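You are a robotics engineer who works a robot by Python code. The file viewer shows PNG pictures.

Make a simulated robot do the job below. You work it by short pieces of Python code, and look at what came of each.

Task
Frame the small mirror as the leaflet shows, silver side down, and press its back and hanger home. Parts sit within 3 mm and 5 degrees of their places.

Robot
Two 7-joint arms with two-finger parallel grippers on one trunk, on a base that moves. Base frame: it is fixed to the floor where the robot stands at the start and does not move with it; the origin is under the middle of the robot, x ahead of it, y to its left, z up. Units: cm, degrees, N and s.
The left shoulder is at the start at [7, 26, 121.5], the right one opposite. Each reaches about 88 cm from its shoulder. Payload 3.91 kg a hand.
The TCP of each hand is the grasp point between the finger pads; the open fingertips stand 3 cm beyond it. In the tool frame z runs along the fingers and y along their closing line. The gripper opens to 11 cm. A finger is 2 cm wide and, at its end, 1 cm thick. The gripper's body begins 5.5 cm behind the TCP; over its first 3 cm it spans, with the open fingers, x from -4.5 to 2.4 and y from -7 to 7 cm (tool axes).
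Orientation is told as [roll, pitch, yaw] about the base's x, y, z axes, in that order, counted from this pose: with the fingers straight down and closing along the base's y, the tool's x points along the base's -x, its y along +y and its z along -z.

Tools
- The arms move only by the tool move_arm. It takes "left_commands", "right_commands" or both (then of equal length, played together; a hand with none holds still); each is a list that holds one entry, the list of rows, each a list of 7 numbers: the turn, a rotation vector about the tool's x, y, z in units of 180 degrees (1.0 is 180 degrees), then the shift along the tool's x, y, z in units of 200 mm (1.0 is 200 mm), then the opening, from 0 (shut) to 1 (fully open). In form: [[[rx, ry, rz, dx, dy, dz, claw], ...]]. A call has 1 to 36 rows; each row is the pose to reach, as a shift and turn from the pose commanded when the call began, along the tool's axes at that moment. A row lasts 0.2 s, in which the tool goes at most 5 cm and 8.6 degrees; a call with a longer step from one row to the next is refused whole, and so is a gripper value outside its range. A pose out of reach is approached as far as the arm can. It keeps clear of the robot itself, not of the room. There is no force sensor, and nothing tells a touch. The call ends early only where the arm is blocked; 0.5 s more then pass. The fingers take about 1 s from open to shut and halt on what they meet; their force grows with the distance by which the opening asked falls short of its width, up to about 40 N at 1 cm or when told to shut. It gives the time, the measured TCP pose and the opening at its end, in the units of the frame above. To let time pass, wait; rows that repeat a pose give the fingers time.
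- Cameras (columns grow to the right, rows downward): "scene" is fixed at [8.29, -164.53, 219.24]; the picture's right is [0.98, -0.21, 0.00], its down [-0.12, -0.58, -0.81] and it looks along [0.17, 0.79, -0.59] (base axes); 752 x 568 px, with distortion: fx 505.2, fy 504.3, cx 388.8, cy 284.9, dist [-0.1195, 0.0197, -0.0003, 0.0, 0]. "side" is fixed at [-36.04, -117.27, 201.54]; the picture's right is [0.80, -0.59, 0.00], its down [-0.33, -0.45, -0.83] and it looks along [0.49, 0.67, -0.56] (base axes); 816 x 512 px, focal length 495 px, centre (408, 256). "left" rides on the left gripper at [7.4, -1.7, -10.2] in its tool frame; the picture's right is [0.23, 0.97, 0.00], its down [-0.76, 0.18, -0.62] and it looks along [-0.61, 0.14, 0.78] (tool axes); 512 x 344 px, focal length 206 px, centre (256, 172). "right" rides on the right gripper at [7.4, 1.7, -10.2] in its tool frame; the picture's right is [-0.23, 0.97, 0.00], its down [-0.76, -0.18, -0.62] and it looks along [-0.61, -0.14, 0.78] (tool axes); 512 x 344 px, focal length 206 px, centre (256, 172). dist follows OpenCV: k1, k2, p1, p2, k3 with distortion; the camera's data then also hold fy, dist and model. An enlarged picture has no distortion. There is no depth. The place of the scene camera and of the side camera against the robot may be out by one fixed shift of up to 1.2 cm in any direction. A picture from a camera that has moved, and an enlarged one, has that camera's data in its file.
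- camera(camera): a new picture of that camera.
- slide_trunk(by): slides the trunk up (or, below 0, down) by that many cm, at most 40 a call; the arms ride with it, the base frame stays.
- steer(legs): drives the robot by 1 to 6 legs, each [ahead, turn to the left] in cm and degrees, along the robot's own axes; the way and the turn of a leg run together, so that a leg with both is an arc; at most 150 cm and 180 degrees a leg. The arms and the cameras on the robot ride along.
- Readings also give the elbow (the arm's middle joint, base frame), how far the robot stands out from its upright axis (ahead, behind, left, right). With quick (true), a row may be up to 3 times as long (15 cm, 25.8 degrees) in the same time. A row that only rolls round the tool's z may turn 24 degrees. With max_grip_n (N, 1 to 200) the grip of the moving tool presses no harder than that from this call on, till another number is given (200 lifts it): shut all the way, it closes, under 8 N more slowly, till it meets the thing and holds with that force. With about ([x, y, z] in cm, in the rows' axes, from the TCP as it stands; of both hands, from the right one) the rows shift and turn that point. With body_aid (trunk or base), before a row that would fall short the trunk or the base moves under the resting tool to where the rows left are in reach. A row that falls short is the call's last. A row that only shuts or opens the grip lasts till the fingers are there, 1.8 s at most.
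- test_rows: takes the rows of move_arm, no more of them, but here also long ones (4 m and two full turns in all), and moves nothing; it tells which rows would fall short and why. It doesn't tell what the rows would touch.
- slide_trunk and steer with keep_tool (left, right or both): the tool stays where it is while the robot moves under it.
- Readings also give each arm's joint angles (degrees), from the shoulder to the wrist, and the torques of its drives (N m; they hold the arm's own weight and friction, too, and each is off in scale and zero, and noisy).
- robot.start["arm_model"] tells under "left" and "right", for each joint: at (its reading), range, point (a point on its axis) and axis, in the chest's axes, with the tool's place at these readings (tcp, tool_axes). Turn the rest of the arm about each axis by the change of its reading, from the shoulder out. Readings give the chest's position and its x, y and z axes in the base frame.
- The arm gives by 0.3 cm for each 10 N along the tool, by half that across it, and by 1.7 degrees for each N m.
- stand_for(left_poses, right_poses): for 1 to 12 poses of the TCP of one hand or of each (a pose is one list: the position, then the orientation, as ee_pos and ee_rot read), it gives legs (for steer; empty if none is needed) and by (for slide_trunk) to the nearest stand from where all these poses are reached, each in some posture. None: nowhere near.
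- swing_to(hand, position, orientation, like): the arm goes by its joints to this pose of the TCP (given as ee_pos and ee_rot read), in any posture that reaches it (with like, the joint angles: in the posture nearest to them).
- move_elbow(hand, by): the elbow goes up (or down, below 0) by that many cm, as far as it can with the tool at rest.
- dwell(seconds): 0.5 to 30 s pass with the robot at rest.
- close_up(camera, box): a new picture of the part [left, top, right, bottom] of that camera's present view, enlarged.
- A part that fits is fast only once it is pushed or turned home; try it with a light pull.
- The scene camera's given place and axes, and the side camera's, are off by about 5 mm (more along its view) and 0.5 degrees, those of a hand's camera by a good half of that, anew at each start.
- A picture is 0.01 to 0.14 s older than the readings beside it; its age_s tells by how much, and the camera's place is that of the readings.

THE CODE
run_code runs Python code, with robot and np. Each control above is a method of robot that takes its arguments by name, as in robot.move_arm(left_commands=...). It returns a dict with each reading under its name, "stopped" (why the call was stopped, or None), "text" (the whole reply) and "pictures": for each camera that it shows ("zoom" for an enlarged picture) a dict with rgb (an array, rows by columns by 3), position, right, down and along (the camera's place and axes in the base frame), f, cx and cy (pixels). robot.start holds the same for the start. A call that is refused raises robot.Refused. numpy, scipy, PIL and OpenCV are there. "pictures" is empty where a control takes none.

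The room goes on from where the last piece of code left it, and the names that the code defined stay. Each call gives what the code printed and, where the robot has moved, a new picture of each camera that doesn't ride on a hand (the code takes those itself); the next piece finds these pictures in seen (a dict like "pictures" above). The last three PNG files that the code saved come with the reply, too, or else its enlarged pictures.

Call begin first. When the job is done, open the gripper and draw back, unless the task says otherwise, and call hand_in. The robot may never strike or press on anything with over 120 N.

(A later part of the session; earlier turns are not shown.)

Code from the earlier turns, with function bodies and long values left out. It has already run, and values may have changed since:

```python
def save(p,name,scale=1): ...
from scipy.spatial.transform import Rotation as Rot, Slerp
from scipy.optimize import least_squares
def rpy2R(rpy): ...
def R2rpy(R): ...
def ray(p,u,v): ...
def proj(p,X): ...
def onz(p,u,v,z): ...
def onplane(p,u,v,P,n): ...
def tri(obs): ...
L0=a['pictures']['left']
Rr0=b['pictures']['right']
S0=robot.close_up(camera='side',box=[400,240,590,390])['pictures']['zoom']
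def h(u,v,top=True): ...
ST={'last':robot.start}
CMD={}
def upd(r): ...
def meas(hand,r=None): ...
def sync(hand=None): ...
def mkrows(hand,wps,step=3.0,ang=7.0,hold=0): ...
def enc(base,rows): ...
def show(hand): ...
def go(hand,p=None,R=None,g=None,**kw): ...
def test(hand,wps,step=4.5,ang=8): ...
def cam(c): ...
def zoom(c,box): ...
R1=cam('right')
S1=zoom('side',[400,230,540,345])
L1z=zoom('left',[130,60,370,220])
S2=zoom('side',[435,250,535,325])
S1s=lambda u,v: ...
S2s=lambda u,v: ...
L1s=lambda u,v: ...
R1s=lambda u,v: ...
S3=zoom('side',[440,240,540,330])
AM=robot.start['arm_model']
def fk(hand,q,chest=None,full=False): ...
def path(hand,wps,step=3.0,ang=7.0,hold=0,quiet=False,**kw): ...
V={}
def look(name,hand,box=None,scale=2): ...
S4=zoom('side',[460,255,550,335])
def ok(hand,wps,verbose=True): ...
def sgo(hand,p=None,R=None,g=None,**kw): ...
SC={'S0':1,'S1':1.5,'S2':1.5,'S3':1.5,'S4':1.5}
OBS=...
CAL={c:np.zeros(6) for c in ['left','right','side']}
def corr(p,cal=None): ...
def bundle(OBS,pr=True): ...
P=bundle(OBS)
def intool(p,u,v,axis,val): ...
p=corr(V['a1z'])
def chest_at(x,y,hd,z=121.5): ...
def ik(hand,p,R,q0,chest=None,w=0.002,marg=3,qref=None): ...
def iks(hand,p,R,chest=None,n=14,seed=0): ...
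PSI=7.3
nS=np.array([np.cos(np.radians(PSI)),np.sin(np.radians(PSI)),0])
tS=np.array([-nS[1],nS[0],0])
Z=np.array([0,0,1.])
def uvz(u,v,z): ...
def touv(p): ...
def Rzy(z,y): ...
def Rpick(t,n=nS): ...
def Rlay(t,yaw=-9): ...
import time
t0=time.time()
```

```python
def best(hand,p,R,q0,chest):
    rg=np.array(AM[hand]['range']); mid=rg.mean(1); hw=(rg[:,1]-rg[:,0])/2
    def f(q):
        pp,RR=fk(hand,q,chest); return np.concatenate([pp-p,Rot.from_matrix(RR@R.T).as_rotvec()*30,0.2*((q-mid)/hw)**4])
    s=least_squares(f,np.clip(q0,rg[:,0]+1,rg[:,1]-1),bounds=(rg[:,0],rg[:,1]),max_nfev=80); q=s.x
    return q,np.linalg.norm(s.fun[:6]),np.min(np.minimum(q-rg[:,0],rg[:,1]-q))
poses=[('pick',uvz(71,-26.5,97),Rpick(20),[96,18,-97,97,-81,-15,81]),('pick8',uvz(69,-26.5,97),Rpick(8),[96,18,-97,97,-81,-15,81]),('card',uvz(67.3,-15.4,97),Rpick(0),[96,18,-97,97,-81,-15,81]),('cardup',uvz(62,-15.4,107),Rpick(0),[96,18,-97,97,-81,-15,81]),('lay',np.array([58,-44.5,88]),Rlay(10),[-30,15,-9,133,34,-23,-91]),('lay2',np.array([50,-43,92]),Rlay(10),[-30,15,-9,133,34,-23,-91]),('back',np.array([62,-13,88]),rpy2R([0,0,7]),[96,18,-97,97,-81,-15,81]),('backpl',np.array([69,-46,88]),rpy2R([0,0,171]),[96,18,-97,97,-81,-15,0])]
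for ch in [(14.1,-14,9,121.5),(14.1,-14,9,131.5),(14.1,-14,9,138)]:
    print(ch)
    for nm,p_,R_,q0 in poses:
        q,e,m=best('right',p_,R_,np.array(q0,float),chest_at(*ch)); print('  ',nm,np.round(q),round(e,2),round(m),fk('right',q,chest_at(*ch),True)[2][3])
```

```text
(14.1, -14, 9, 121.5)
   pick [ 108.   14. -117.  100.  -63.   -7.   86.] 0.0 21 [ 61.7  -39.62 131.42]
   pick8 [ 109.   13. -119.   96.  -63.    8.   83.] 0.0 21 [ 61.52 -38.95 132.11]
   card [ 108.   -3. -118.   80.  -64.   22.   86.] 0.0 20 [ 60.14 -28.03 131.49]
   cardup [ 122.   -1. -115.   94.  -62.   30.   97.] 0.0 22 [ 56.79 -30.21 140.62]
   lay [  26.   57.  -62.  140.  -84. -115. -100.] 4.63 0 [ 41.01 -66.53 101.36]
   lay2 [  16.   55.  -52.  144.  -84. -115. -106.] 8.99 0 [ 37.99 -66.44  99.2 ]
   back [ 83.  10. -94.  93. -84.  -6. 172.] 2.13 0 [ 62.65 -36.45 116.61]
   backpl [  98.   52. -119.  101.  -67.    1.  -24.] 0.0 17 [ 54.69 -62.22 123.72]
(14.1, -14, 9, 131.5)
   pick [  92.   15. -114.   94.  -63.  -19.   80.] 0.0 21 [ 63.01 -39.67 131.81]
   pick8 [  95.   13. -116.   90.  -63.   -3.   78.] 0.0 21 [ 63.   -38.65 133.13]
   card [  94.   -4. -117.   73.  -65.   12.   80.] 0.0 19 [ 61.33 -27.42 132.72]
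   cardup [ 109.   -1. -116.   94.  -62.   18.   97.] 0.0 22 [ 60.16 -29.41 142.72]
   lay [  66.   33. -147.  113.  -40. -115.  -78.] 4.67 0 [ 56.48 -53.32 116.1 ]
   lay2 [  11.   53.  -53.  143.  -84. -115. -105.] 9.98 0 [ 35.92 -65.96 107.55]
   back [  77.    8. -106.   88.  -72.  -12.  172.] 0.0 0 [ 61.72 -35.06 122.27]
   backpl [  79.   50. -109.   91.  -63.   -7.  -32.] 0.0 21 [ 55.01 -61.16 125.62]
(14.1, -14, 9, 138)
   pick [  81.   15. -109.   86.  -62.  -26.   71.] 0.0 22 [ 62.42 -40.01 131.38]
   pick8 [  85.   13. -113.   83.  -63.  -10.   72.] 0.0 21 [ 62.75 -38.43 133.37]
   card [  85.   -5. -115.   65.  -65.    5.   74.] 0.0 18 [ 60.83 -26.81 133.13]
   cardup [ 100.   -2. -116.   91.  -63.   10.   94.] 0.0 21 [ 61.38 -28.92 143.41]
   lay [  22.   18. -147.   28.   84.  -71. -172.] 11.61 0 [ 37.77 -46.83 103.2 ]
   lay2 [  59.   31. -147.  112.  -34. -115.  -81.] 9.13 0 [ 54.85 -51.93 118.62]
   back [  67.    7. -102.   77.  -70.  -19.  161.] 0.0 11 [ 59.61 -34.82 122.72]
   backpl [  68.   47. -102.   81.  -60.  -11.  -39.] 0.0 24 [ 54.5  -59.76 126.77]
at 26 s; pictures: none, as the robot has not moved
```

```python
for ch in [(14.1,-14,9,121.5),(14.1,-14,9,131.5),(14.1,-14,9,138)]:
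    print(ch)
    for nm,p_,R_ in [('lay',[58,-44.5,88],Rlay(10)),('lay25',[60,-44.5,92],Rlay(25)),('lay2',[50,-43,88],Rlay(8)),('pre',[55,-44.5,104],Rlay(30))]:
        q,e,m=best('right',np.array(p_),R_,np.array([-30,15,-9,133,34,-23,91.]),chest_at(*ch)); print('  ',nm,np.round(q),round(e,2),round(m),fk('right',q,chest_at(*ch),True)[2][3])
sgo('right',[56,-45,112],rpy2R([0,0,90]))
sgo('left',[42,22,118],rpy2R([0,0,45]))
r=upd(robot.slide_trunk(by=10)); sync(); show('right'); show('left')
```

```text
(14.1, -14, 9, 121.5)
   lay [-28.  22. -18. 133.  45. -23.  91.] 0.0 11 [ 13.08 -54.14  89.01]
   lay25 [-19.   5.   4. 144.  24. -60.  81.] 0.0 0 [ 16.47 -43.32  84.83]
   lay2 [-40.  22. -25. 138.  51.  -9.  87.] 0.0 6 [  6.41 -54.37  92.45]
   pre [  4.  72. -30. 144.   1. -77. 172.] 11.71 0 [ 34.15 -73.16 108.73]
(14.1, -14, 9, 131.5)
   lay [-27.  22. -22. 113.  45.  -9. 103.] 0.0 31 [ 13.83 -53.81  98.59]
   lay25 [-23.  25. -20. 127.  44. -40.  96.] 0.0 17 [ 16.92 -55.38  98.45]
   lay2 [-36.  21. -28. 116.  52.   2. 101.] 0.0 28 [  8.25 -53.72 101.01]
   pre [-24.   1.  16. 144.   0. -59.  98.] 4.9 0 [ 12.89 -41.71  95.68]
(14.1, -14, 9, 138)
   lay [-25.  18. -20.  99.  41.   1. 109.] 0.0 41 [ 14.23 -50.88 103.76]
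   lay25 [-22.  26. -22. 115.  41. -30. 105.] 0.0 29 [ 17.04 -55.29 104.87]
   lay2 [-33.  17. -25. 101.  48.  10. 109.] 0.0 33 [  9.03 -50.83 105.84]
   pre [-30.   7.   1. 144.  25. -54.  85.] 0.0 0 [  9.96 -45.54 103.87]
right pos [ 56.03 -44.96 111.86] rpy [ 0.  -0.6 89.7] err [ 0.03  0.04 -0.14] aerr [ 0.6 -0.  -0.3] w 11.02 q [-26.3, 126.7, 42.7, 135.0, -71.6, 29.6, 80.8] elb [42.58, -65.07, 142.23] t 28.2
left pos [ 41.6   22.1  118.13] rpy [ 0.  -0.1 44.8] err [-0.4   0.1   0.13] aerr [ 0.07 -0.07 -0.2 ] w 11.01 q [155.6, 49.1, -119.2, 140.5, -73.6, 43.3, -147.5] elb [24.93, 41.29, 145.41] t 30.8
right pos [ 56.   -44.84 121.76] rpy [ 0.1 -0.5 89.8] err [0. 0. 0.] aerr [0. 0. 0.] w 11.02 q [-25.8, 127.4, 41.5, 134.9, -70.7, 29.7, 80.8] elb [42.27, -65.11, 152.4] t 32.6
left pos [ 41.73  21.95 128.09] rpy [ 0.1 -0.1 44.9] err [0. 0. 0.] aerr [0. 0. 0.] w 11.01 q [155.8, 49.0, -119.4, 140.3, -73.6, 43.5, -147.7] elb [24.91, 41.13, 155.23] t 32.6
at 33 s; pictures: scene, side
```

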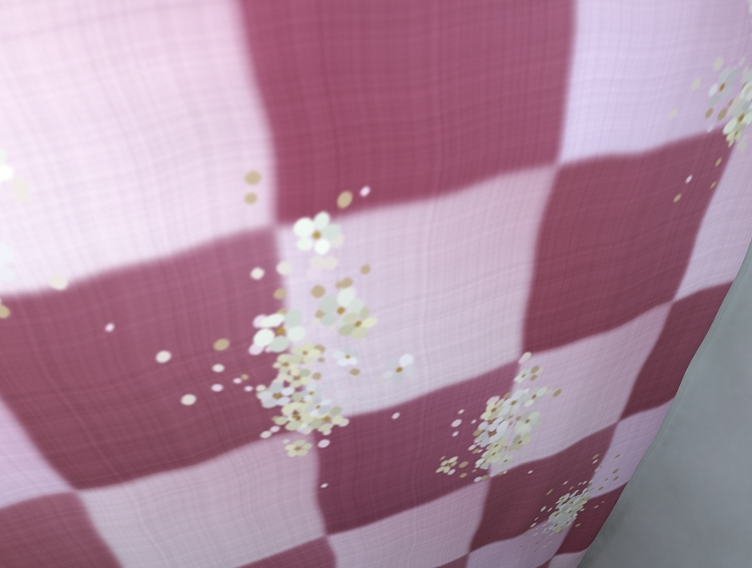

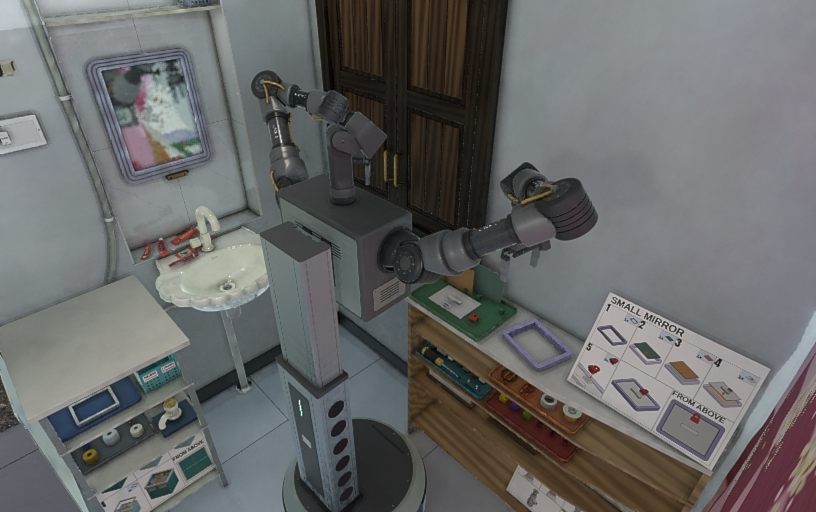

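```python
def qnow(hand): return np.array(ST['last'][hand+'_joint angles'],float)
pT=np.array([52,-52,116.]);RT=rpy2R([0,0,90])
q1,e,m=best('right',pT,RT,np.array([120,50,-120,130,-70,30,85.]),None); print(q1,e,m)
q0=qnow('right')
for t in np.linspace(0,1,9):
    p_,R_,pts_=fk('right',q0+(q1-q0)*t,None,True); print(round(t,2),p_,R2rpy(R_),'elb',pts_[3],'wr',pts_[5])
```

```text
[ 155.15   70.61 -140.31  141.55  -84.     21.21   72.21] 0.008473861005424736 2.6432189770275727e-12
0.0 [ 55.91 -44.95 121.67] [ 0.2  -0.42 89.78] elb [ 42.25 -65.09 152.43] wr [ 55.99 -45.1  140.67]
0.12 [ 53.68 -52.31 122.3 ] [-2.8  -2.88 76.79] elb [ 34.11 -69.78 151.04] wr [ 52.57 -53.03 141.25]
0.25 [ 50.98 -55.8  120.13] [-1.64 -9.33 68.41] elb [ 28.59 -73.39 146.19] wr [ 49.35 -58.47 138.87]
0.38 [ 49.54 -55.45 116.65] [  2.05 -16.33  65.52] elb [ 26.81 -75.58 139.94] wr [ 47.95 -60.6  134.87]
0.5 [ 49.53 -52.58 113.7 ] [  5.43 -21.46  68.08] elb [ 28.63 -76.3  134.64] wr [ 48.62 -59.68 131.3 ]
0.62 [ 50.23 -49.24 112.21] [  6.41 -22.9   75.  ] elb [ 32.73 -75.83 132.15] wr [ 50.38 -56.9  129.6 ]
0.75 [ 51.06 -47.38 112.16] [  5.02 -19.37  83.4 ] elb [ 37.07 -74.62 133.24] wr [ 51.99 -53.81 130.01]
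0.88 [ 51.81 -48.22 113.39] [  2.69 -11.05  89.37] elb [ 39.56 -73.19 137.48] wr [ 52.66 -51.88 132.01]
1.0 [ 52.01 -52.   116.  ] [ 0.01  0.   90.  ] elb [ 38.71 -71.96 143.37] wr [ 52.02 -52.   135.  ]
at 33 s; pictures: none, as the robot has not moved
```

```python
pT=np.array([58,-48,110.]);RT=rpy2R([0,0,90])
q1,e,m=best('right',pT,RT,np.array([120,50,-120,130,-70,30,85.]),None); print(q1,e,m)
print(np.array([fk('right',q0+(q1-q0)*t)[0] for t in np.linspace(0,1,7)]))
r=upd(robot.swing_to(hand='right',position=list(pT),orientation=[0,0,90],like=[float(x) for x in q1])); print(r['text']); sync('right')
```

```text
[ 128.66   62.25 -130.09  131.74  -75.1     9.41   73.62] 0.0023111698584755334 8.89898416078671
[[ 55.91 -44.95 121.67]
 [ 54.02 -53.37 120.56]
 [ 52.24 -55.3  115.71]
 [ 52.5  -51.68 110.65]
 [ 53.87 -46.45 107.85]
 [ 55.62 -44.28 107.47]
 [ 58.   -48.   110.  ]]
time_s: 38.0
left_ee_pos: [41.56, 22.06, 128.1]
left_ee_rot: [0.0, -0.1, 44.8]
left_grip_width: 11.01
left_joint angles: [155.8, 48.9, -119.7, 140.5, -73.3, 43.2, -147.5]
left_joint torques: [10.2, -8.94, 5.57, -4.45, -0.24, 0.39, -0.27]
left_elbow: [25.12, 41.05, 155.38]
right_ee_pos: [58.05, -47.95, 110.04]
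right_ee_rot: [-0.1, -0.3, 90.0]
right_grip_width: 11.02
right_joint angles: [125.9, 63.5, -126.7, 131.6, -76.8, 8.8, 73.2]
right_joint torques: [12.37, -9.21, 8.02, -2.21, -0.14, 0.16, -0.03]
right_elbow: [46.78, -68.15, 141.2]
trunk travel left (down, up): [-82.5, 11.5]
robot x, y, heading: [14.26, -14.26, 9.0]
stands out: [45.1, 28.4, 60.5, 66.4]
chest position: [14.2, -13.96, 131.69]
chest axes: [[0.9877, 0.1566, -0.0002], [-0.1566, 0.9877, 0.0], [0.0002, 0.0, 1.0]]
at 38 s; pictures: scene, side
```

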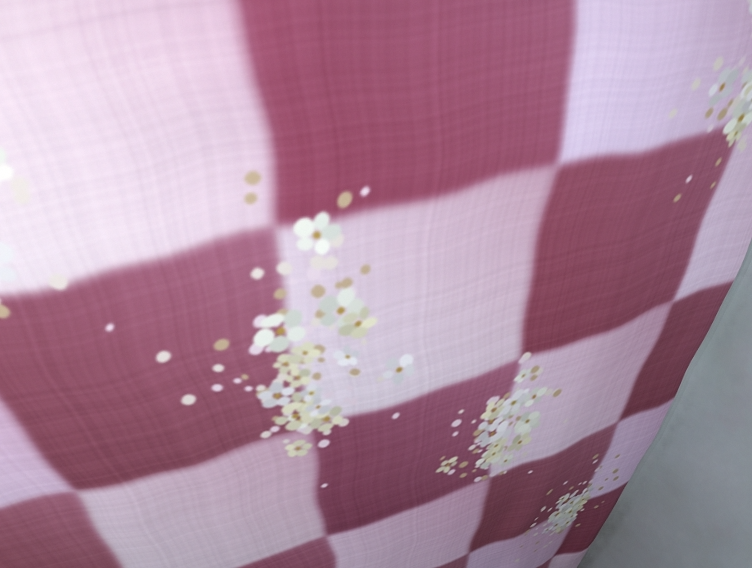

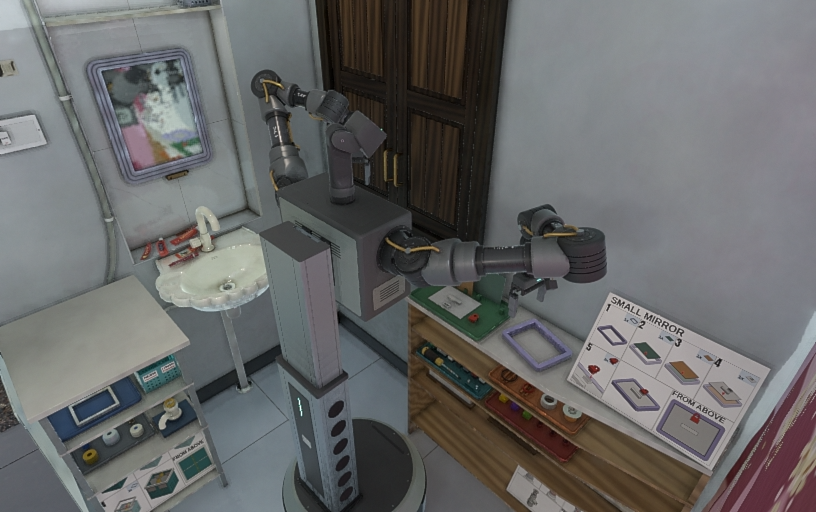

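```python
def lookat(name,hand,pts,marg=8,scale=2):
    p=cam(hand); p['hand']=hand; uv=proj(corr(p),pts)
    l,t=uv.min(0)-marg; r_,b_=uv.max(0)+marg
    W,H=p['rgb'].shape[1],p['rgb'].shape[0]
    return look(name,hand,[max(0,l),max(0,t),min(W,r_),min(H,b_)],scale)
FO=np.array([[60.2,-54.2,86],[62.9,-36,86],[77.3,-37.9,86],[74.5,-56.8,86]])
sgo('right',[69,-48,98],rpy2R([0,0,90]))
lookat('f1','right',FO)
sgo('right',[66,-45,99],rpy2R([0,0,180]))
lookat('f2','right',FO)
sgo('right',[69,-46,98],rpy2R([0,0,90]))
sgo('right',[69,-46,98],rpy2R([0,0,0]))
lookat('f3','right',FO)
```

```text
right pos [ 69.09 -48.33  97.98] rpy [ 0.   0.1 90.1] err [ 0.09 -0.33 -0.02] aerr [-0.1 -0.   0.1] w 11.02 q [102.4, 52.9, -125.0, 100.6, -64.3, 2.8, 55.0] elb [53.83, -63.07, 134.6] t 39.7
right pos [ 65.9  -45.02  98.87] rpy [   0.3   -0.2 -179.8] err [-0.1  -0.02 -0.13] aerr [-0.3  0.2  0.2] w 11.02 q [102.4, 52.4, -123.1, 110.0, -66.0, -0.6, -25.9] elb [53.87, -62.77, 135.1] t 42.8
right pos [ 68.98 -46.    97.85] rpy [ 0.1  0.  89.9] err [-0.02  0.   -0.15] aerr [ 0.   0.1 -0.1] w 11.02 q [95.8, 52.5, -114.3, 101.0, -70.1, -0.1, 56.8] elb [54.47, -62.71, 132.52] t 45.7
right pos [ 68.99 -46.    97.86] rpy [-0.4  0.2 -0.4] err [-0.01  0.   -0.14] aerr [-0.4  0.2 -0.4] w 11.02 q [92.5, 53.2, -108.2, 100.6, -74.2, -1.5, 146.4] elb [54.11, -62.86, 131.21] t 48.7
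at 49 s; pictures: scene, side, f1.png, f2.png, f3.png
```

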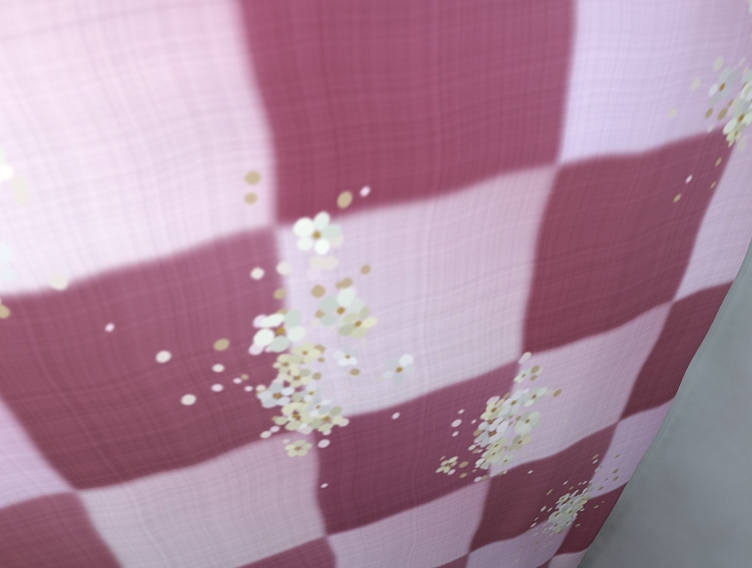

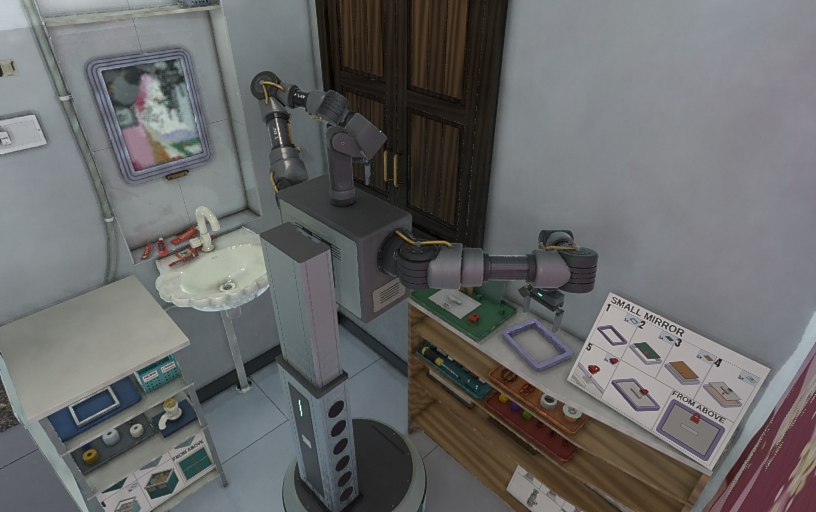

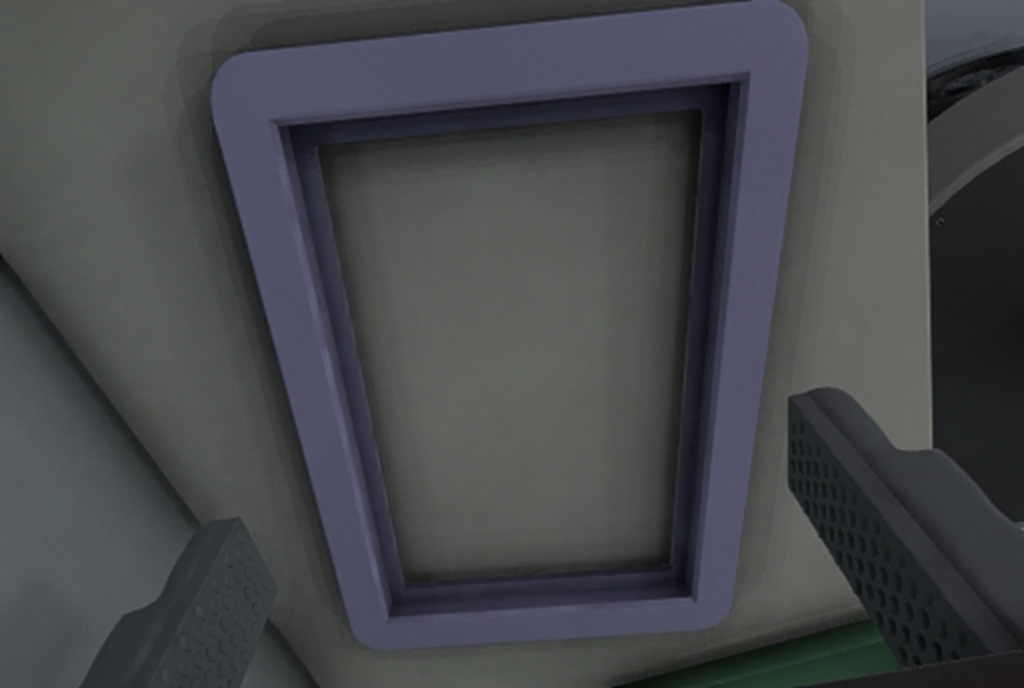

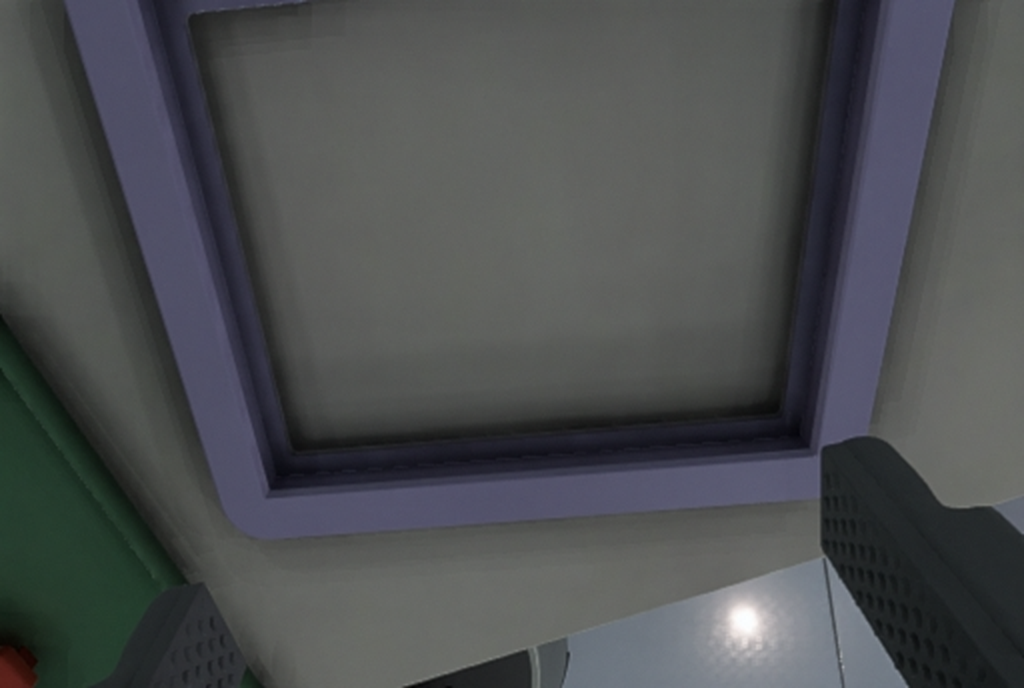

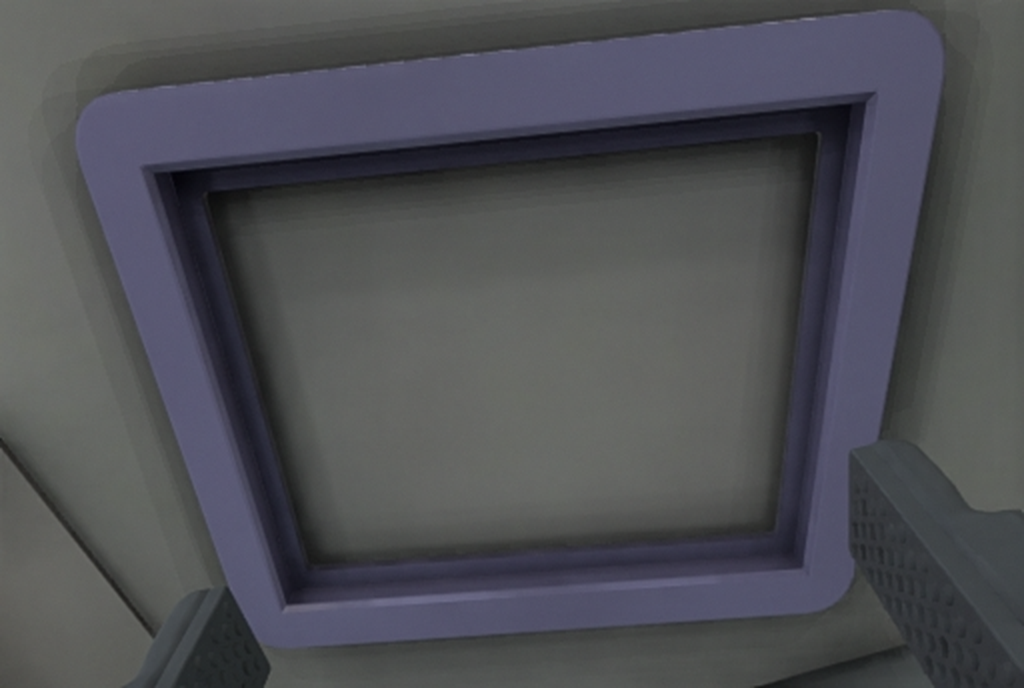

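```python
OBS.update({
'fFR':{'f1':(268,120),'f3':(283,611)},
'fNR':{'f1':(750,72),'f2':(820,455),'f3':(141,165)},
'fNL':{'f1':(697,601),'f2':(266,497),'f3':(877,92),'a1z':(603,108),'S4':(0,0)},
'fFL':{'f1':(388,621),'f3':(808,569),'a1z':(230,198),'S4':(893,647)},
'wFR':{'f1':(317,146),'f3':(309,565)},
'wNR':{'f1':(702,110),'f2':(781,413),'f3':(207,193)},
'wNL':{'f1':(671,567),'f2':(293,450),'f3':(819,132),'a1z':(566,74)},
'wFL':{'f1':(404,585),'f2':(190,14),'f3':(775,531),'a1z':(247,159)},
})
del OBS['fNL']['S4']
P=bundle(OBS)
for a_,b_ in [('fNR','fFR'),('fNL','fFL'),('fNR','fNL'),('fFR','fFL'),('wNR','wFR'),('wNL','wFL'),('wNR','wNL'),('wFR','wFL'),('bFR','bNR'),('bFL','bNL'),('bFR','bFL'),('bNR','bNL'),('mBR','mTR'),('mTR','mTL'),('cTR','cTL'),('cBR','cTR')]:
    d=P[b_]-P[a_]; print(a_,b_,d,round(np.linalg.norm(d),2),round(np.degrees(np.arctan2(d[1],d[0])),2))
p=corr(V['a1z'])
for uv in [(133,323),(182,407),(792,177),(792,290)]: print('tip',intool(p,uv[0]/2,uv[1]/2,2,3.0))
```

```text
left [-0.05 -0.08  0.41 -0.56  0.1   0.1 ] sd [0.22 0.25 0.2  0.22 0.18 0.17]
right [ 0.11 -0.04  0.37 -0.17  0.1  -0.05] sd [0.16 0.15 0.11 0.07 0.1  0.09]
side [-0.08  0.    0.03 -0.12  0.73  0.7 ] sd [0.22 0.2  0.16 0.66 0.72 0.44]
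bFR [ 68.96 -20.3   84.77] sd [0.05 0.06 0.09] {'a2z': 0.03, 'a3z': 0.08, 'a4z': 0.19, 'a5z': 0.1, 'L1z': 0.12, 'R1': 0.05, 'S1': 0.07, 'S2': 0.03, 'S4': 0.03}
bNR [ 57.5  -21.78  84.82] sd [0.05 0.05 0.09] {'a2z': 0.03, 'a5z': 0.09, 'L1z': 0.01, 'R1': 0.39, 'S1': 0.02, 'S2': 0.02, 'S4': 0.04}
bNL [55.45 -5.98 84.77] sd [0.06 0.08 0.1 ] {'a2z': 0.1, 'a3z': 0.07, 'a5z': 0.07, 'L1z': 0.02, 'S1': 0.05, 'S2': 0.01}
bFL [66.98 -4.42 84.72] sd [0.07 0.09 0.11] {'a2z': 0.06, 'a3z': 0.11, 'a4z': 0.14, 'a5z': 0.03, 'L1z': 0.01, 'S1': 0.05, 'S2': 0.01}
mBR [ 74.16 -24.47  84.66] sd [0.05 0.05 0.1 ] {'a2z': 0.11, 'a3z': 0.11, 'a4z': 0.13, 'a5z': 0.12, 'L1z': 0.02, 'S1': 0.13, 'S4': 0.12}
mTR [ 75.82 -24.21  95.9 ] sd [0.06 0.06 0.08] {'a2z': 0.02, 'a3z': 0.05, 'a4z': 0.06, 'S1': 0.04, 'S4': 0.04}
mTL [73.44 -8.54 95.81] sd [0.08 0.09 0.1 ] {'a2z': 0.08, 'a3z': 0.01, 'a4z': 0.22, 'L1z': 0.04}
cTR [ 69.47 -14.57  95.94] sd [0.06 0.07 0.09] {'a2z': 0.12, 'a3z': 0.06, 'a4z': 0.15, 'a5z': 0.22, 'L1z': 0.07, 'S1': 0.05}
cTL [67.49  1.02 95.83] sd [0.1  0.12 0.12] {'a2z': 0.01, 'L1z': 0.01}
cBR [ 69.41 -14.55  84.69] sd [0.07 0.07 0.12] {'a3z': 0.08, 'a4z': 0.12, 'a5z': 0.04, 'L1z': 0.01, 'S1': 0.1}
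winBR [77.95 -9.6  96.79] sd [0.09 0.12 0.18] {'a2z': 0.1, 'a4z': 0.23}
winFR [ 74.07 -10.4   97.2 ] sd [0.09 0.11 0.16] {'a2z': 0.1, 'a4z': 0.14}
fFR [ 73.64 -55.36  85.66] sd [0.07 0.05 0.22] {'f1': 0.04, 'f3': 0.05}
fNR [ 61.71 -53.51  85.87] sd [0.04 0.04 0.18] {'f1': 0.01, 'f2': 0.15, 'f3': 0.05}
fNL [ 64.27 -37.42  85.96] sd [0.03 0.06 0.19] {'f1': 0.06, 'f2': 0.01, 'f3': 0.01, 'a1z': 0.03}
fFL [ 75.98 -39.22  85.69] sd [0.1  0.07 0.17] {'f1': 0.09, 'f3': 0.03, 'a1z': 0.16, 'S4': 0.03}
wFR [ 72.94 -54.48  84.31] sd [0.07 0.05 0.23] {'f1': 0.05, 'f3': 0.06}
wNR [ 62.62 -52.84  84.44] sd [0.04 0.04 0.19] {'f1': 0.01, 'f2': 0.1, 'f3': 0.06}
wNL [ 64.92 -38.26  84.51] sd [0.04 0.06 0.2 ] {'f1': 0.07, 'f2': 0.03, 'f3': 0.02, 'a1z': 0.08}
wFL [ 75.21 -39.9   84.48] sd [0.05 0.06 0.24] {'f1': 0.08, 'f2': 0.02, 'f3': 0.09, 'a1z': 0.05}
fNR fFR [11.92 -1.85 -0.2 ] 12.07 -8.82
fNL fFL [11.71 -1.81 -0.26] 11.85 -8.77
fNR fNL [ 2.55 16.1   0.09] 16.3 80.99
fFR fFL [ 2.34 16.14  0.03] 16.31 81.74
wNR wFR [10.32 -1.64 -0.14] 10.45 -9.05
wNL wFL [10.29 -1.64 -0.03] 10.42 -9.04
wNR wNL [ 2.3  14.57  0.07] 14.75 81.04
wFR wFL [ 2.27 14.58  0.18] 14.76 81.15
bFR bNR [-11.46  -1.49   0.06] 11.56 -172.61
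bFL bNL [-11.53  -1.56   0.05] 11.63 -172.29
bFR bFL [-1.98 15.88 -0.04] 16.0 97.1
bNR bNL [-2.04 15.81 -0.05] 15.94 97.37
mBR mTR [ 1.66  0.27 11.24] 11.37 9.1
mTR mTL [-2.38 15.67 -0.09] 15.85 98.64
cTR cTL [-1.99 15.58 -0.12] 15.71 97.27
cBR cTR [ 0.06 -0.02 11.25] 11.25 -21.25
tip [ 0.96 -5.6   3.  ]
tip [-0.92 -5.53  3.  ]
tip [0.97 5.54 3.  ]
tip [-1.07  5.54  3.  ]
at 49 s; pictures: none, as the robot has not moved
```

```python
FC=np.array([68.92,-46.37,0]); FY=-8.95
def fr(a,b,z):
    c,s=np.cos(np.radians(FY)),np.sin(np.radians(FY)); return np.array([FC[0]+a*c-b*s,FC[1]+a*s+b*c,z])
def tofr(p):
    c,s=np.cos(np.radians(FY)),np.sin(np.radians(FY)); p=np.array(p,float); d=p-FC
    return np.stack([d[...,0]*c+d[...,1]*s,-d[...,0]*s+d[...,1]*c,p[...,2]],-1)
MC=np.array([[8,0,1.5],[-8,0,1.5],[8,0,12.9],[-8,0,12.9],[9,1.7,-10],[0,5.7,-6],[0,-5.7,-6]])
def simj(qs,chest=None,n=8):
    for qa,qb in zip(qs[:-1],qs[1:]):
        for t in np.linspace(0,1,n+1):
            q=np.array(qa)+(np.array(qb)-np.array(qa))*t
            p_,R_,pts_=fk('right',q,chest,True); C=p_+MC@R_.T
            print(round(t,2),p_,'z',R_[:,2],'y',R_[:,1],'elb',pts_[3],'maxu',round((C@nS).max(),1),'minz',round(C[:,2].min(),1),'minu',round((C@nS).min(),1))
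ch=chest_at(14.2,-14,9,141.5)
qa,e,m=best('right',np.array([60,-45,114.]),Rpick(10),np.array([96,52,-114,101,-70,0,57.]),ch); print(qa,e,m)
qb,e,m=best('right',np.array([57,-44.5,103.]),Rlay(15),np.array([-23,25,-20,127,44,-40,96.]),ch); print(qb,e,m)
simj([qa,qb],ch,10)
```

```text
[ 110.7    61.48 -122.02  133.65  -70.09  -11.63   70.41] 0.0025499540963349553 10.349184967833565
[-29.08  24.7  -21.82 127.33  47.56 -22.39  95.72] 0.0008811803696443946 16.66997077204296
0.0 [ 60. -45. 114.] z [ 0.17  0.02 -0.98] y [-0.98 -0.13 -0.17] elb [ 49.57 -67.1  147.18] maxu 58.4 minz 101.3 minu 47.1
0.1 [ 58.87 -35.54 111.35] z [ 0.12  0.27 -0.95] y [-0.98 -0.09 -0.15] elb [ 52.23 -65.16 143.  ] maxu 58.6 minz 97.0 minu 47.3
0.2 [ 56.63 -26.35 110.45] z [ 0.05  0.53 -0.85] y [-1.   -0.02 -0.07] elb [ 53.74 -63.3  137.76] maxu 57.8 minz 95.3 minu 46.5
0.3 [ 54.39 -18.36 111.55] z [ 0.01  0.74 -0.67] y [-1.    0.07  0.06] elb [ 53.77 -61.59 131.82] maxu 56.6 minz 97.0 minu 45.4
0.4 [ 53.35 -12.51 114.21] z [ 0.03  0.9  -0.43] y [-0.95  0.16  0.25] elb [ 52.12 -60.1  125.63] maxu 56.0 minz 101.7 minu 45.2
0.5 [ 54.31  -9.56 117.25] z [ 0.15  0.97 -0.19] y [-0.85  0.23  0.48] elb [ 48.73 -58.84 119.7 ] maxu 60.3 minz 107.9 minu 43.9
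0.6 [ 57.19 -10.08 119.12] z [ 0.36  0.93 -0.01] y [-0.67  0.26  0.7 ] elb [ 43.69 -57.83 114.54] maxu 66.5 minz 113.3 minu 44.1
0.7 [ 60.87 -14.26 118.47] z [0.61 0.79 0.08] y [-0.43  0.25  0.87] elb [ 37.22 -57.05 110.6 ] maxu 72.4 minz 113.0 minu 45.5
0.8 [ 63.38 -21.9  114.85] z [0.84 0.54 0.04] y [-0.16  0.18  0.97] elb [ 29.67 -56.43 108.3 ] maxu 75.0 minz 109.1 minu 47.2
0.9 [ 62.59 -32.36 109.03] z [ 0.97  0.21 -0.09] y [0.08 0.08 0.99] elb [ 21.5  -55.92 107.93] maxu 71.5 minz 103.9 minu 47.4
1.0 [ 57.  -44.5 103. ] z [ 0.95 -0.15 -0.26] y [ 0.26 -0.04  0.97] elb [ 13.23 -55.43 109.64] maxu 65.1 minz 99.0 minu 43.9
at 49 s; pictures: none, as the robot has not moved
```

```python
r=upd(robot.slide_trunk(by=8)); sync(); show('right')
pA,RA=np.array([60,-45,112.]),Rpick(10)
pB,RB=np.array([57,-44.5,101.]),Rlay(15)
qa,e,m=best('right',pA,RA,np.array([96,52,-114,101,-70,0,57.]),None); print(qa,e,m)
qb,e,m=best('right',pB,RB,np.array([-23,25,-20,127,44,-40,96.]),None); print(qb,e,m)
wA=pA-19*RA[:,2]; wB=pB-19*RB[:,2]
TR=[];TQ=[]
for t in np.linspace(0,1,11):
    ql=qa+(qb-qa)*t; R_=fk('right',ql)[1]
    w=wA+(wB-wA)*t+np.sin(np.pi*t)*np.array([-1,-12,0])
    p_=w+19*R_[:,2]
    q,e=ik('right',p_,R_,ql,marg=6); TR.append((p_,R_)); TQ.append(q)
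    C=p_+MC@R_.T
    print(round(t,1),p_,np.round(q),round(e,2),'elb',fk('right',q,None,True)[2][3],'maxu',round((C@nS).max(),1),'minz',round(C[:,2].min(),1),'minu',round((C@nS).min(),1))
sgo('right',pA,RA)
test('right',[(p_,R_,None) for p_,R_ in TR[1:]])
```

```text
right pos [ 69.01 -45.95 105.9 ] rpy [-0.4  0.2  0. ] err [0. 0. 0.] aerr [0. 0. 0.] w 11.02 q [92.7, 53.1, -108.4, 100.6, -74.2, -1.4, 146.2] elb [54.27, -62.63, 139.26] t 50.3
[ 112.02   61.27 -122.37  133.6   -70.25  -10.63   70.57] 0.0025304352708572704 10.400596379123044
[-28.85  24.42 -21.32 128.3   47.32 -23.38  94.88] 0.000980989977513494 15.699080228305121
0.0 [ 60. -45. 112.] [ 112.   61. -122.  134.  -70.  -11.   71.] 0.0 elb [ 49.36 -67.07 145.08] maxu 58.4 minz 99.3 minu 47.1
0.1 [ 56.91 -43.52 110.11] [ 101.   73. -113.  134.  -61.   -7.   60.] 0.0 elb [ 43.88 -71.52 140.3 ] maxu 55.6 minz 95.7 minu 44.4
0.2 [ 53.52 -41.7  109.63] [  85.   83. -102.  134.  -50.    3.   54.] 0.0 elb [ 38.48 -74.08 137.67] maxu 52.7 minz 94.5 minu 41.4
0.3 [ 50.65 -39.81 110.63] [ 68.  88. -94. 133. -34.  14.  54.] 0.0 elb [ 34.59 -75.31 137.24] maxu 50.2 minz 96.1 minu 39.0
0.4 [ 49.16 -38.15 112.67] [ 51.  91. -88. 132. -15.  25.  61.] 0.0 elb [ 32.71 -75.77 137.63] maxu 48.4 minz 100.2 minu 37.7
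0.5 [ 49.56 -37.05 114.83] [ 32.  91. -82. 132.   7.  30.  75.] 0.0 elb [ 32.58 -75.77 137.1 ] maxu 51.9 minz 105.5 minu 35.9
0.6 [ 51.77 -36.78 115.98] [ 13.  87. -73. 131.  28.  27.  90.] 0.0 elb [ 32.86 -75.46 134.27] maxu 57.5 minz 110.1 minu 35.5
0.7 [ 54.98 -37.5  115.13] [ -7.  79. -56. 132.  40.  17. 103.] 0.0 elb [ 31.13 -74.7  128.83] maxu 63.5 minz 109.7 minu 36.8
0.8 [ 57.83 -39.2  111.92] [-25.  62. -33. 131.  37.   2. 109.] 0.0 elb [ 24.63 -71.86 120.6 ] maxu 67.2 minz 106.1 minu 39.5
0.9 [ 58.85 -41.68 106.8 ] [-28.  44. -25. 131.  38. -13. 107.] 0.0 elb [ 18.15 -65.24 112.75] maxu 66.6 minz 101.6 minu 42.4
1.0 [ 57.  -44.5 101. ] [-29.  24. -21. 128.  47. -23.  95.] 0.0 elb [ 13.11 -55.31 106.97] maxu 65.1 minz 97.0 minu 43.9
right pos [ 59.97 -45.23 112.04] rpy [-10.1  -0.2  97.4] err [-0.03 -0.23  0.04] aerr [ 0.21 -0.07  0.1 ] w 11.02 q [105.3, 63.6, -112.7, 133.8, -75.3, -10.6, 70.0] elb [49.49, -67.47, 142.92] t 53.4
right hand would fall short: row 30, 31, 32 (row 30: joint 3, 5 at its end (1 is at the shoulder); short by 0.6 cm and 117.0 degrees; another posture of the arm reaches the last pose; with body_aid the robot looks for a place from which the rows are in reach)
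at 53 s; pictures: scene, side
```

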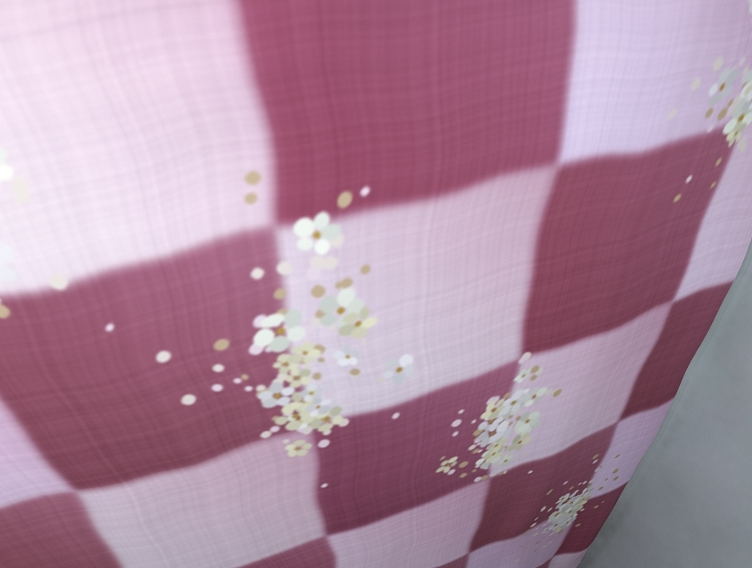

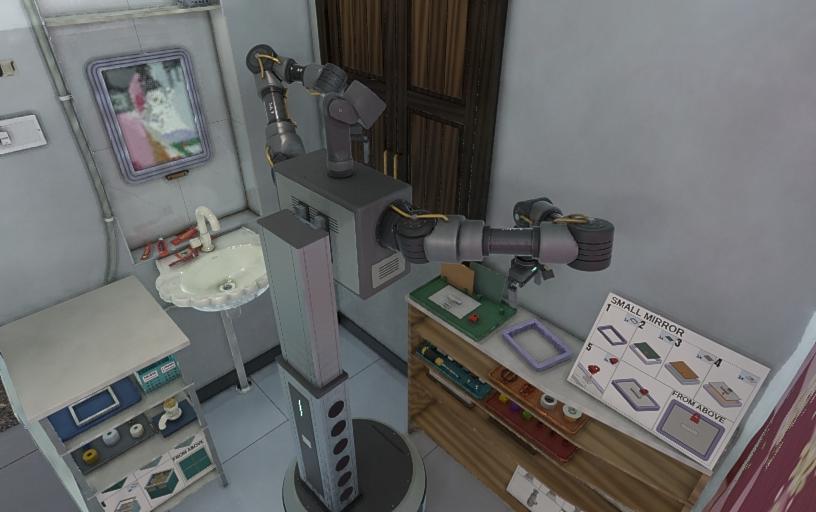

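```python
def swing(hand,p,R,q):
    r=upd(robot.swing_to(hand=hand,position=[float(x) for x in p],orientation=[float(x) for x in R2rpy(R)],like=[float(x) for x in q]))
    g=CMD[hand][2]; CMD[hand]=(np.array(p,float),R,g); show(hand)
    if r['stopped']: print(r['text']); sync(hand); raise RuntimeError('swing stopped')
    return r
simj([qnow('right')]+[TQ[i] for i in (3,5,7,10)],None,3)
go('right',g=0.1,hold=2)
for i in (3,5,7,10):
    swing('right',*TR[i],TQ[i])
```

```text
0.0 [ 59.96 -45.16 111.98] z [ 0.17  0.03 -0.98] y [-0.98 -0.13 -0.17] elb [ 48.99 -67.79 142.95] maxu 58.3 minz 99.2 minu 47.1
0.33 [ 55.17 -41.57 108.93] z [ 0.01  0.32 -0.95] y [-1.   -0.06 -0.03] elb [ 45.03 -70.87 138.87] maxu 54.8 minz 94.2 minu 43.5
0.67 [ 52.17 -39.59 108.89] z [-0.04  0.57 -0.82] y [-1.   -0.    0.05] elb [ 40.   -73.41 136.91] maxu 52.2 minz 93.8 minu 40.9
1.0 [ 50.8  -39.72 110.69] z [ 0.01  0.75 -0.67] y [-1.    0.05  0.05] elb [ 34.71 -75.24 137.28] maxu 50.3 minz 96.2 minu 39.1
0.0 [ 50.8  -39.72 110.69] z [ 0.01  0.75 -0.67] y [-1.    0.05  0.05] elb [ 34.71 -75.24 137.28] maxu 50.3 minz 96.2 minu 39.1
0.33 [ 50.16 -37.68 111.77] z [ 0.03  0.86 -0.5 ] y [-0.97  0.14  0.19] elb [ 33.97 -75.41 137.01] maxu 49.5 minz 98.5 minu 38.8
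0.67 [ 49.85 -36.79 113.24] z [ 0.08  0.94 -0.34] y [-0.92  0.2   0.33] elb [ 33.28 -75.57 136.97] maxu 50.6 minz 101.8 minu 37.6
1.0 [ 49.7  -36.97 114.89] z [ 0.15  0.97 -0.18] y [-0.86  0.22  0.46] elb [ 32.7  -75.7  137.13] maxu 52.0 minz 105.6 minu 36.1
0.0 [ 49.7  -36.97 114.89] z [ 0.15  0.97 -0.18] y [-0.86  0.22  0.46] elb [ 32.7  -75.7  137.13] maxu 52.0 minz 105.6 minu 36.1
0.33 [ 51.66 -35.57 115.18] z [ 0.27  0.96 -0.08] y [-0.76  0.26  0.59] elb [ 33.46 -75.31 134.49] maxu 56.4 minz 107.8 minu 36.4
0.67 [ 53.53 -35.57 115.37] z [0.43 0.9  0.02] y [-0.62  0.28  0.74] elb [ 32.99 -74.94 131.59] maxu 60.4 minz 110.0 minu 36.7
1.0 [ 55.12 -37.42 115.2 ] z [0.61 0.79 0.09] y [-0.45  0.24  0.86] elb [ 31.25 -74.62 128.87] maxu 63.6 minz 109.7 minu 37.0
0.0 [ 55.12 -37.42 115.2 ] z [0.61 0.79 0.09] y [-0.45  0.24  0.86] elb [ 31.25 -74.62 128.87] maxu 63.6 minz 109.7 minu 37.0
0.33 [ 58.77 -36.79 112.74] z [0.83 0.54 0.14] y [-0.3   0.22  0.93] elb [ 27.12 -70.52 118.6 ] maxu 68.0 minz 106.6 minu 41.0
0.67 [ 60.18 -39.69 108.26] z [0.98 0.2  0.02] y [-0.05  0.15  0.99] elb [ 20.69 -63.87 111.04] maxu 68.0 minz 102.5 minu 44.0
1.0 [ 57.15 -44.41 101.07] z [ 0.95 -0.15 -0.26] y [ 0.25 -0.04  0.97] elb [ 13.25 -55.23 107.  ] maxu 65.3 minz 97.1 minu 44.1
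right pos [ 59.82 -45.17 111.95] rpy [-10.   -0.2  97.2] err [-0.18 -0.17 -0.05] aerr [ 0.2   0.03 -0.1 ] w 1.14 q [105.2, 63.6, -112.7, 133.8, -75.3, -10.7, 70.1] elb [49.49, -67.47, 142.92] t 55.2
right pos [ 50.63 -39.79 110.62] rpy [  4.6 -48.1  83.4] err [-0.02  0.02 -0.01] aerr [-0.02  0.19 -0.23] w 1.14 q [76.4, 88.5, -102.4, 133.0, -33.8, 14.3, 53.8] elb [34.58, -75.52, 137.63] t 57.1
right pos [ 49.6  -37.24 114.79] rpy [ 67.9 -60.1  10.8] err [ 0.04 -0.19 -0.04] aerr [-0.23  0.13 -0.12] w 1.14 q [62.7, 91.2, -111.8, 131.7, 6.3, 29.6, 74.6] elb [32.1, -75.73, 137.23] t 59.1
right pos [ 54.99 -37.61 115.32] rpy [ 96.1 -29.7 -40.6] err [ 0.01 -0.11  0.19] aerr [0.09 0.22 0.12] w 1.14 q [-7.4, 78.8, -56.2, 131.5, 39.9, 17.2, 102.7] elb [31.46, -74.69, 128.87] t 62.0
right pos [ 56.9  -44.52 100.98] rpy [ 75.1  -0.1 -99.1] err [-0.1  -0.02 -0.02] aerr [-0.11 -0.08 -0.1 ] w 1.14 q [-29.6, 23.2, -19.8, 128.2, 45.7, -22.9, 94.8] elb [12.69, -54.69, 107.03] t 64.5
at 65 s; pictures: scene, side
```

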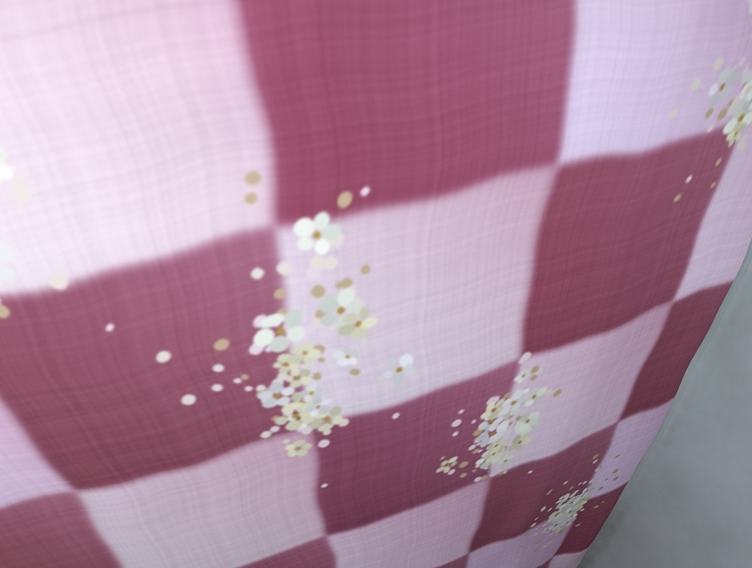

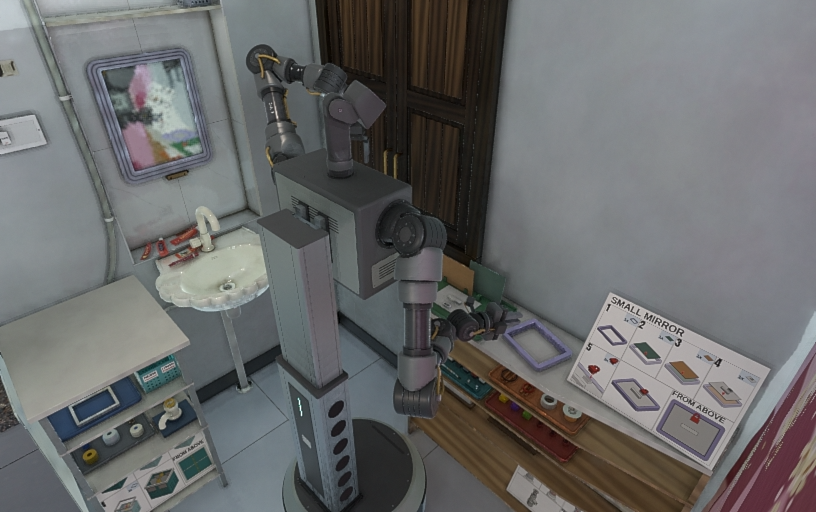

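```python
sgo('right',fr(-15,0,94),Rlay(15,FY),g=1.0,hold=3)
FO=np.array([fr(a_,b_,z_) for a_ in(-7.5,7.5) for b_ in (-9.7,9.7) for z_ in (84.2,85.9)]+[fr(-14,0,84.2)])
lookat('f4','right',FO)
sgo('right',fr(-20,0,88),Rlay(9,FY))
lookat('f5','right',FO)
S5=zoom('side',[450,300,590,388]); S5['hand']='side'; V['S5']=S5; SC['S5']=1.5; save(S5,'s5.png',1.5)
```

```text
right pos [ 54.02 -44.07  93.87] rpy [ 75.2   0.  -99.1] err [-0.08 -0.03 -0.13] aerr [-0.03 -0.2  -0.15] w 11.01 q [-32.2, 20.9, -21.8, 115.6, 44.6, -9.8, 102.1] elb [10.75, -53.54, 107.13] t 65.8
right pos [ 48.99 -43.32  88.  ] rpy [ 81.2   0.2 -99.1] err [-0.17 -0.06  0.  ] aerr [ 0.17 -0.23 -0.15] w 11.01 q [-34.1, 16.3, -24.4, 99.4, 47.7, 11.1, 109.9] elb [8.43, -50.53, 107.22] t 66.9
at 67 s; pictures: scene, side, f4.png, f5.png, s5.png
```

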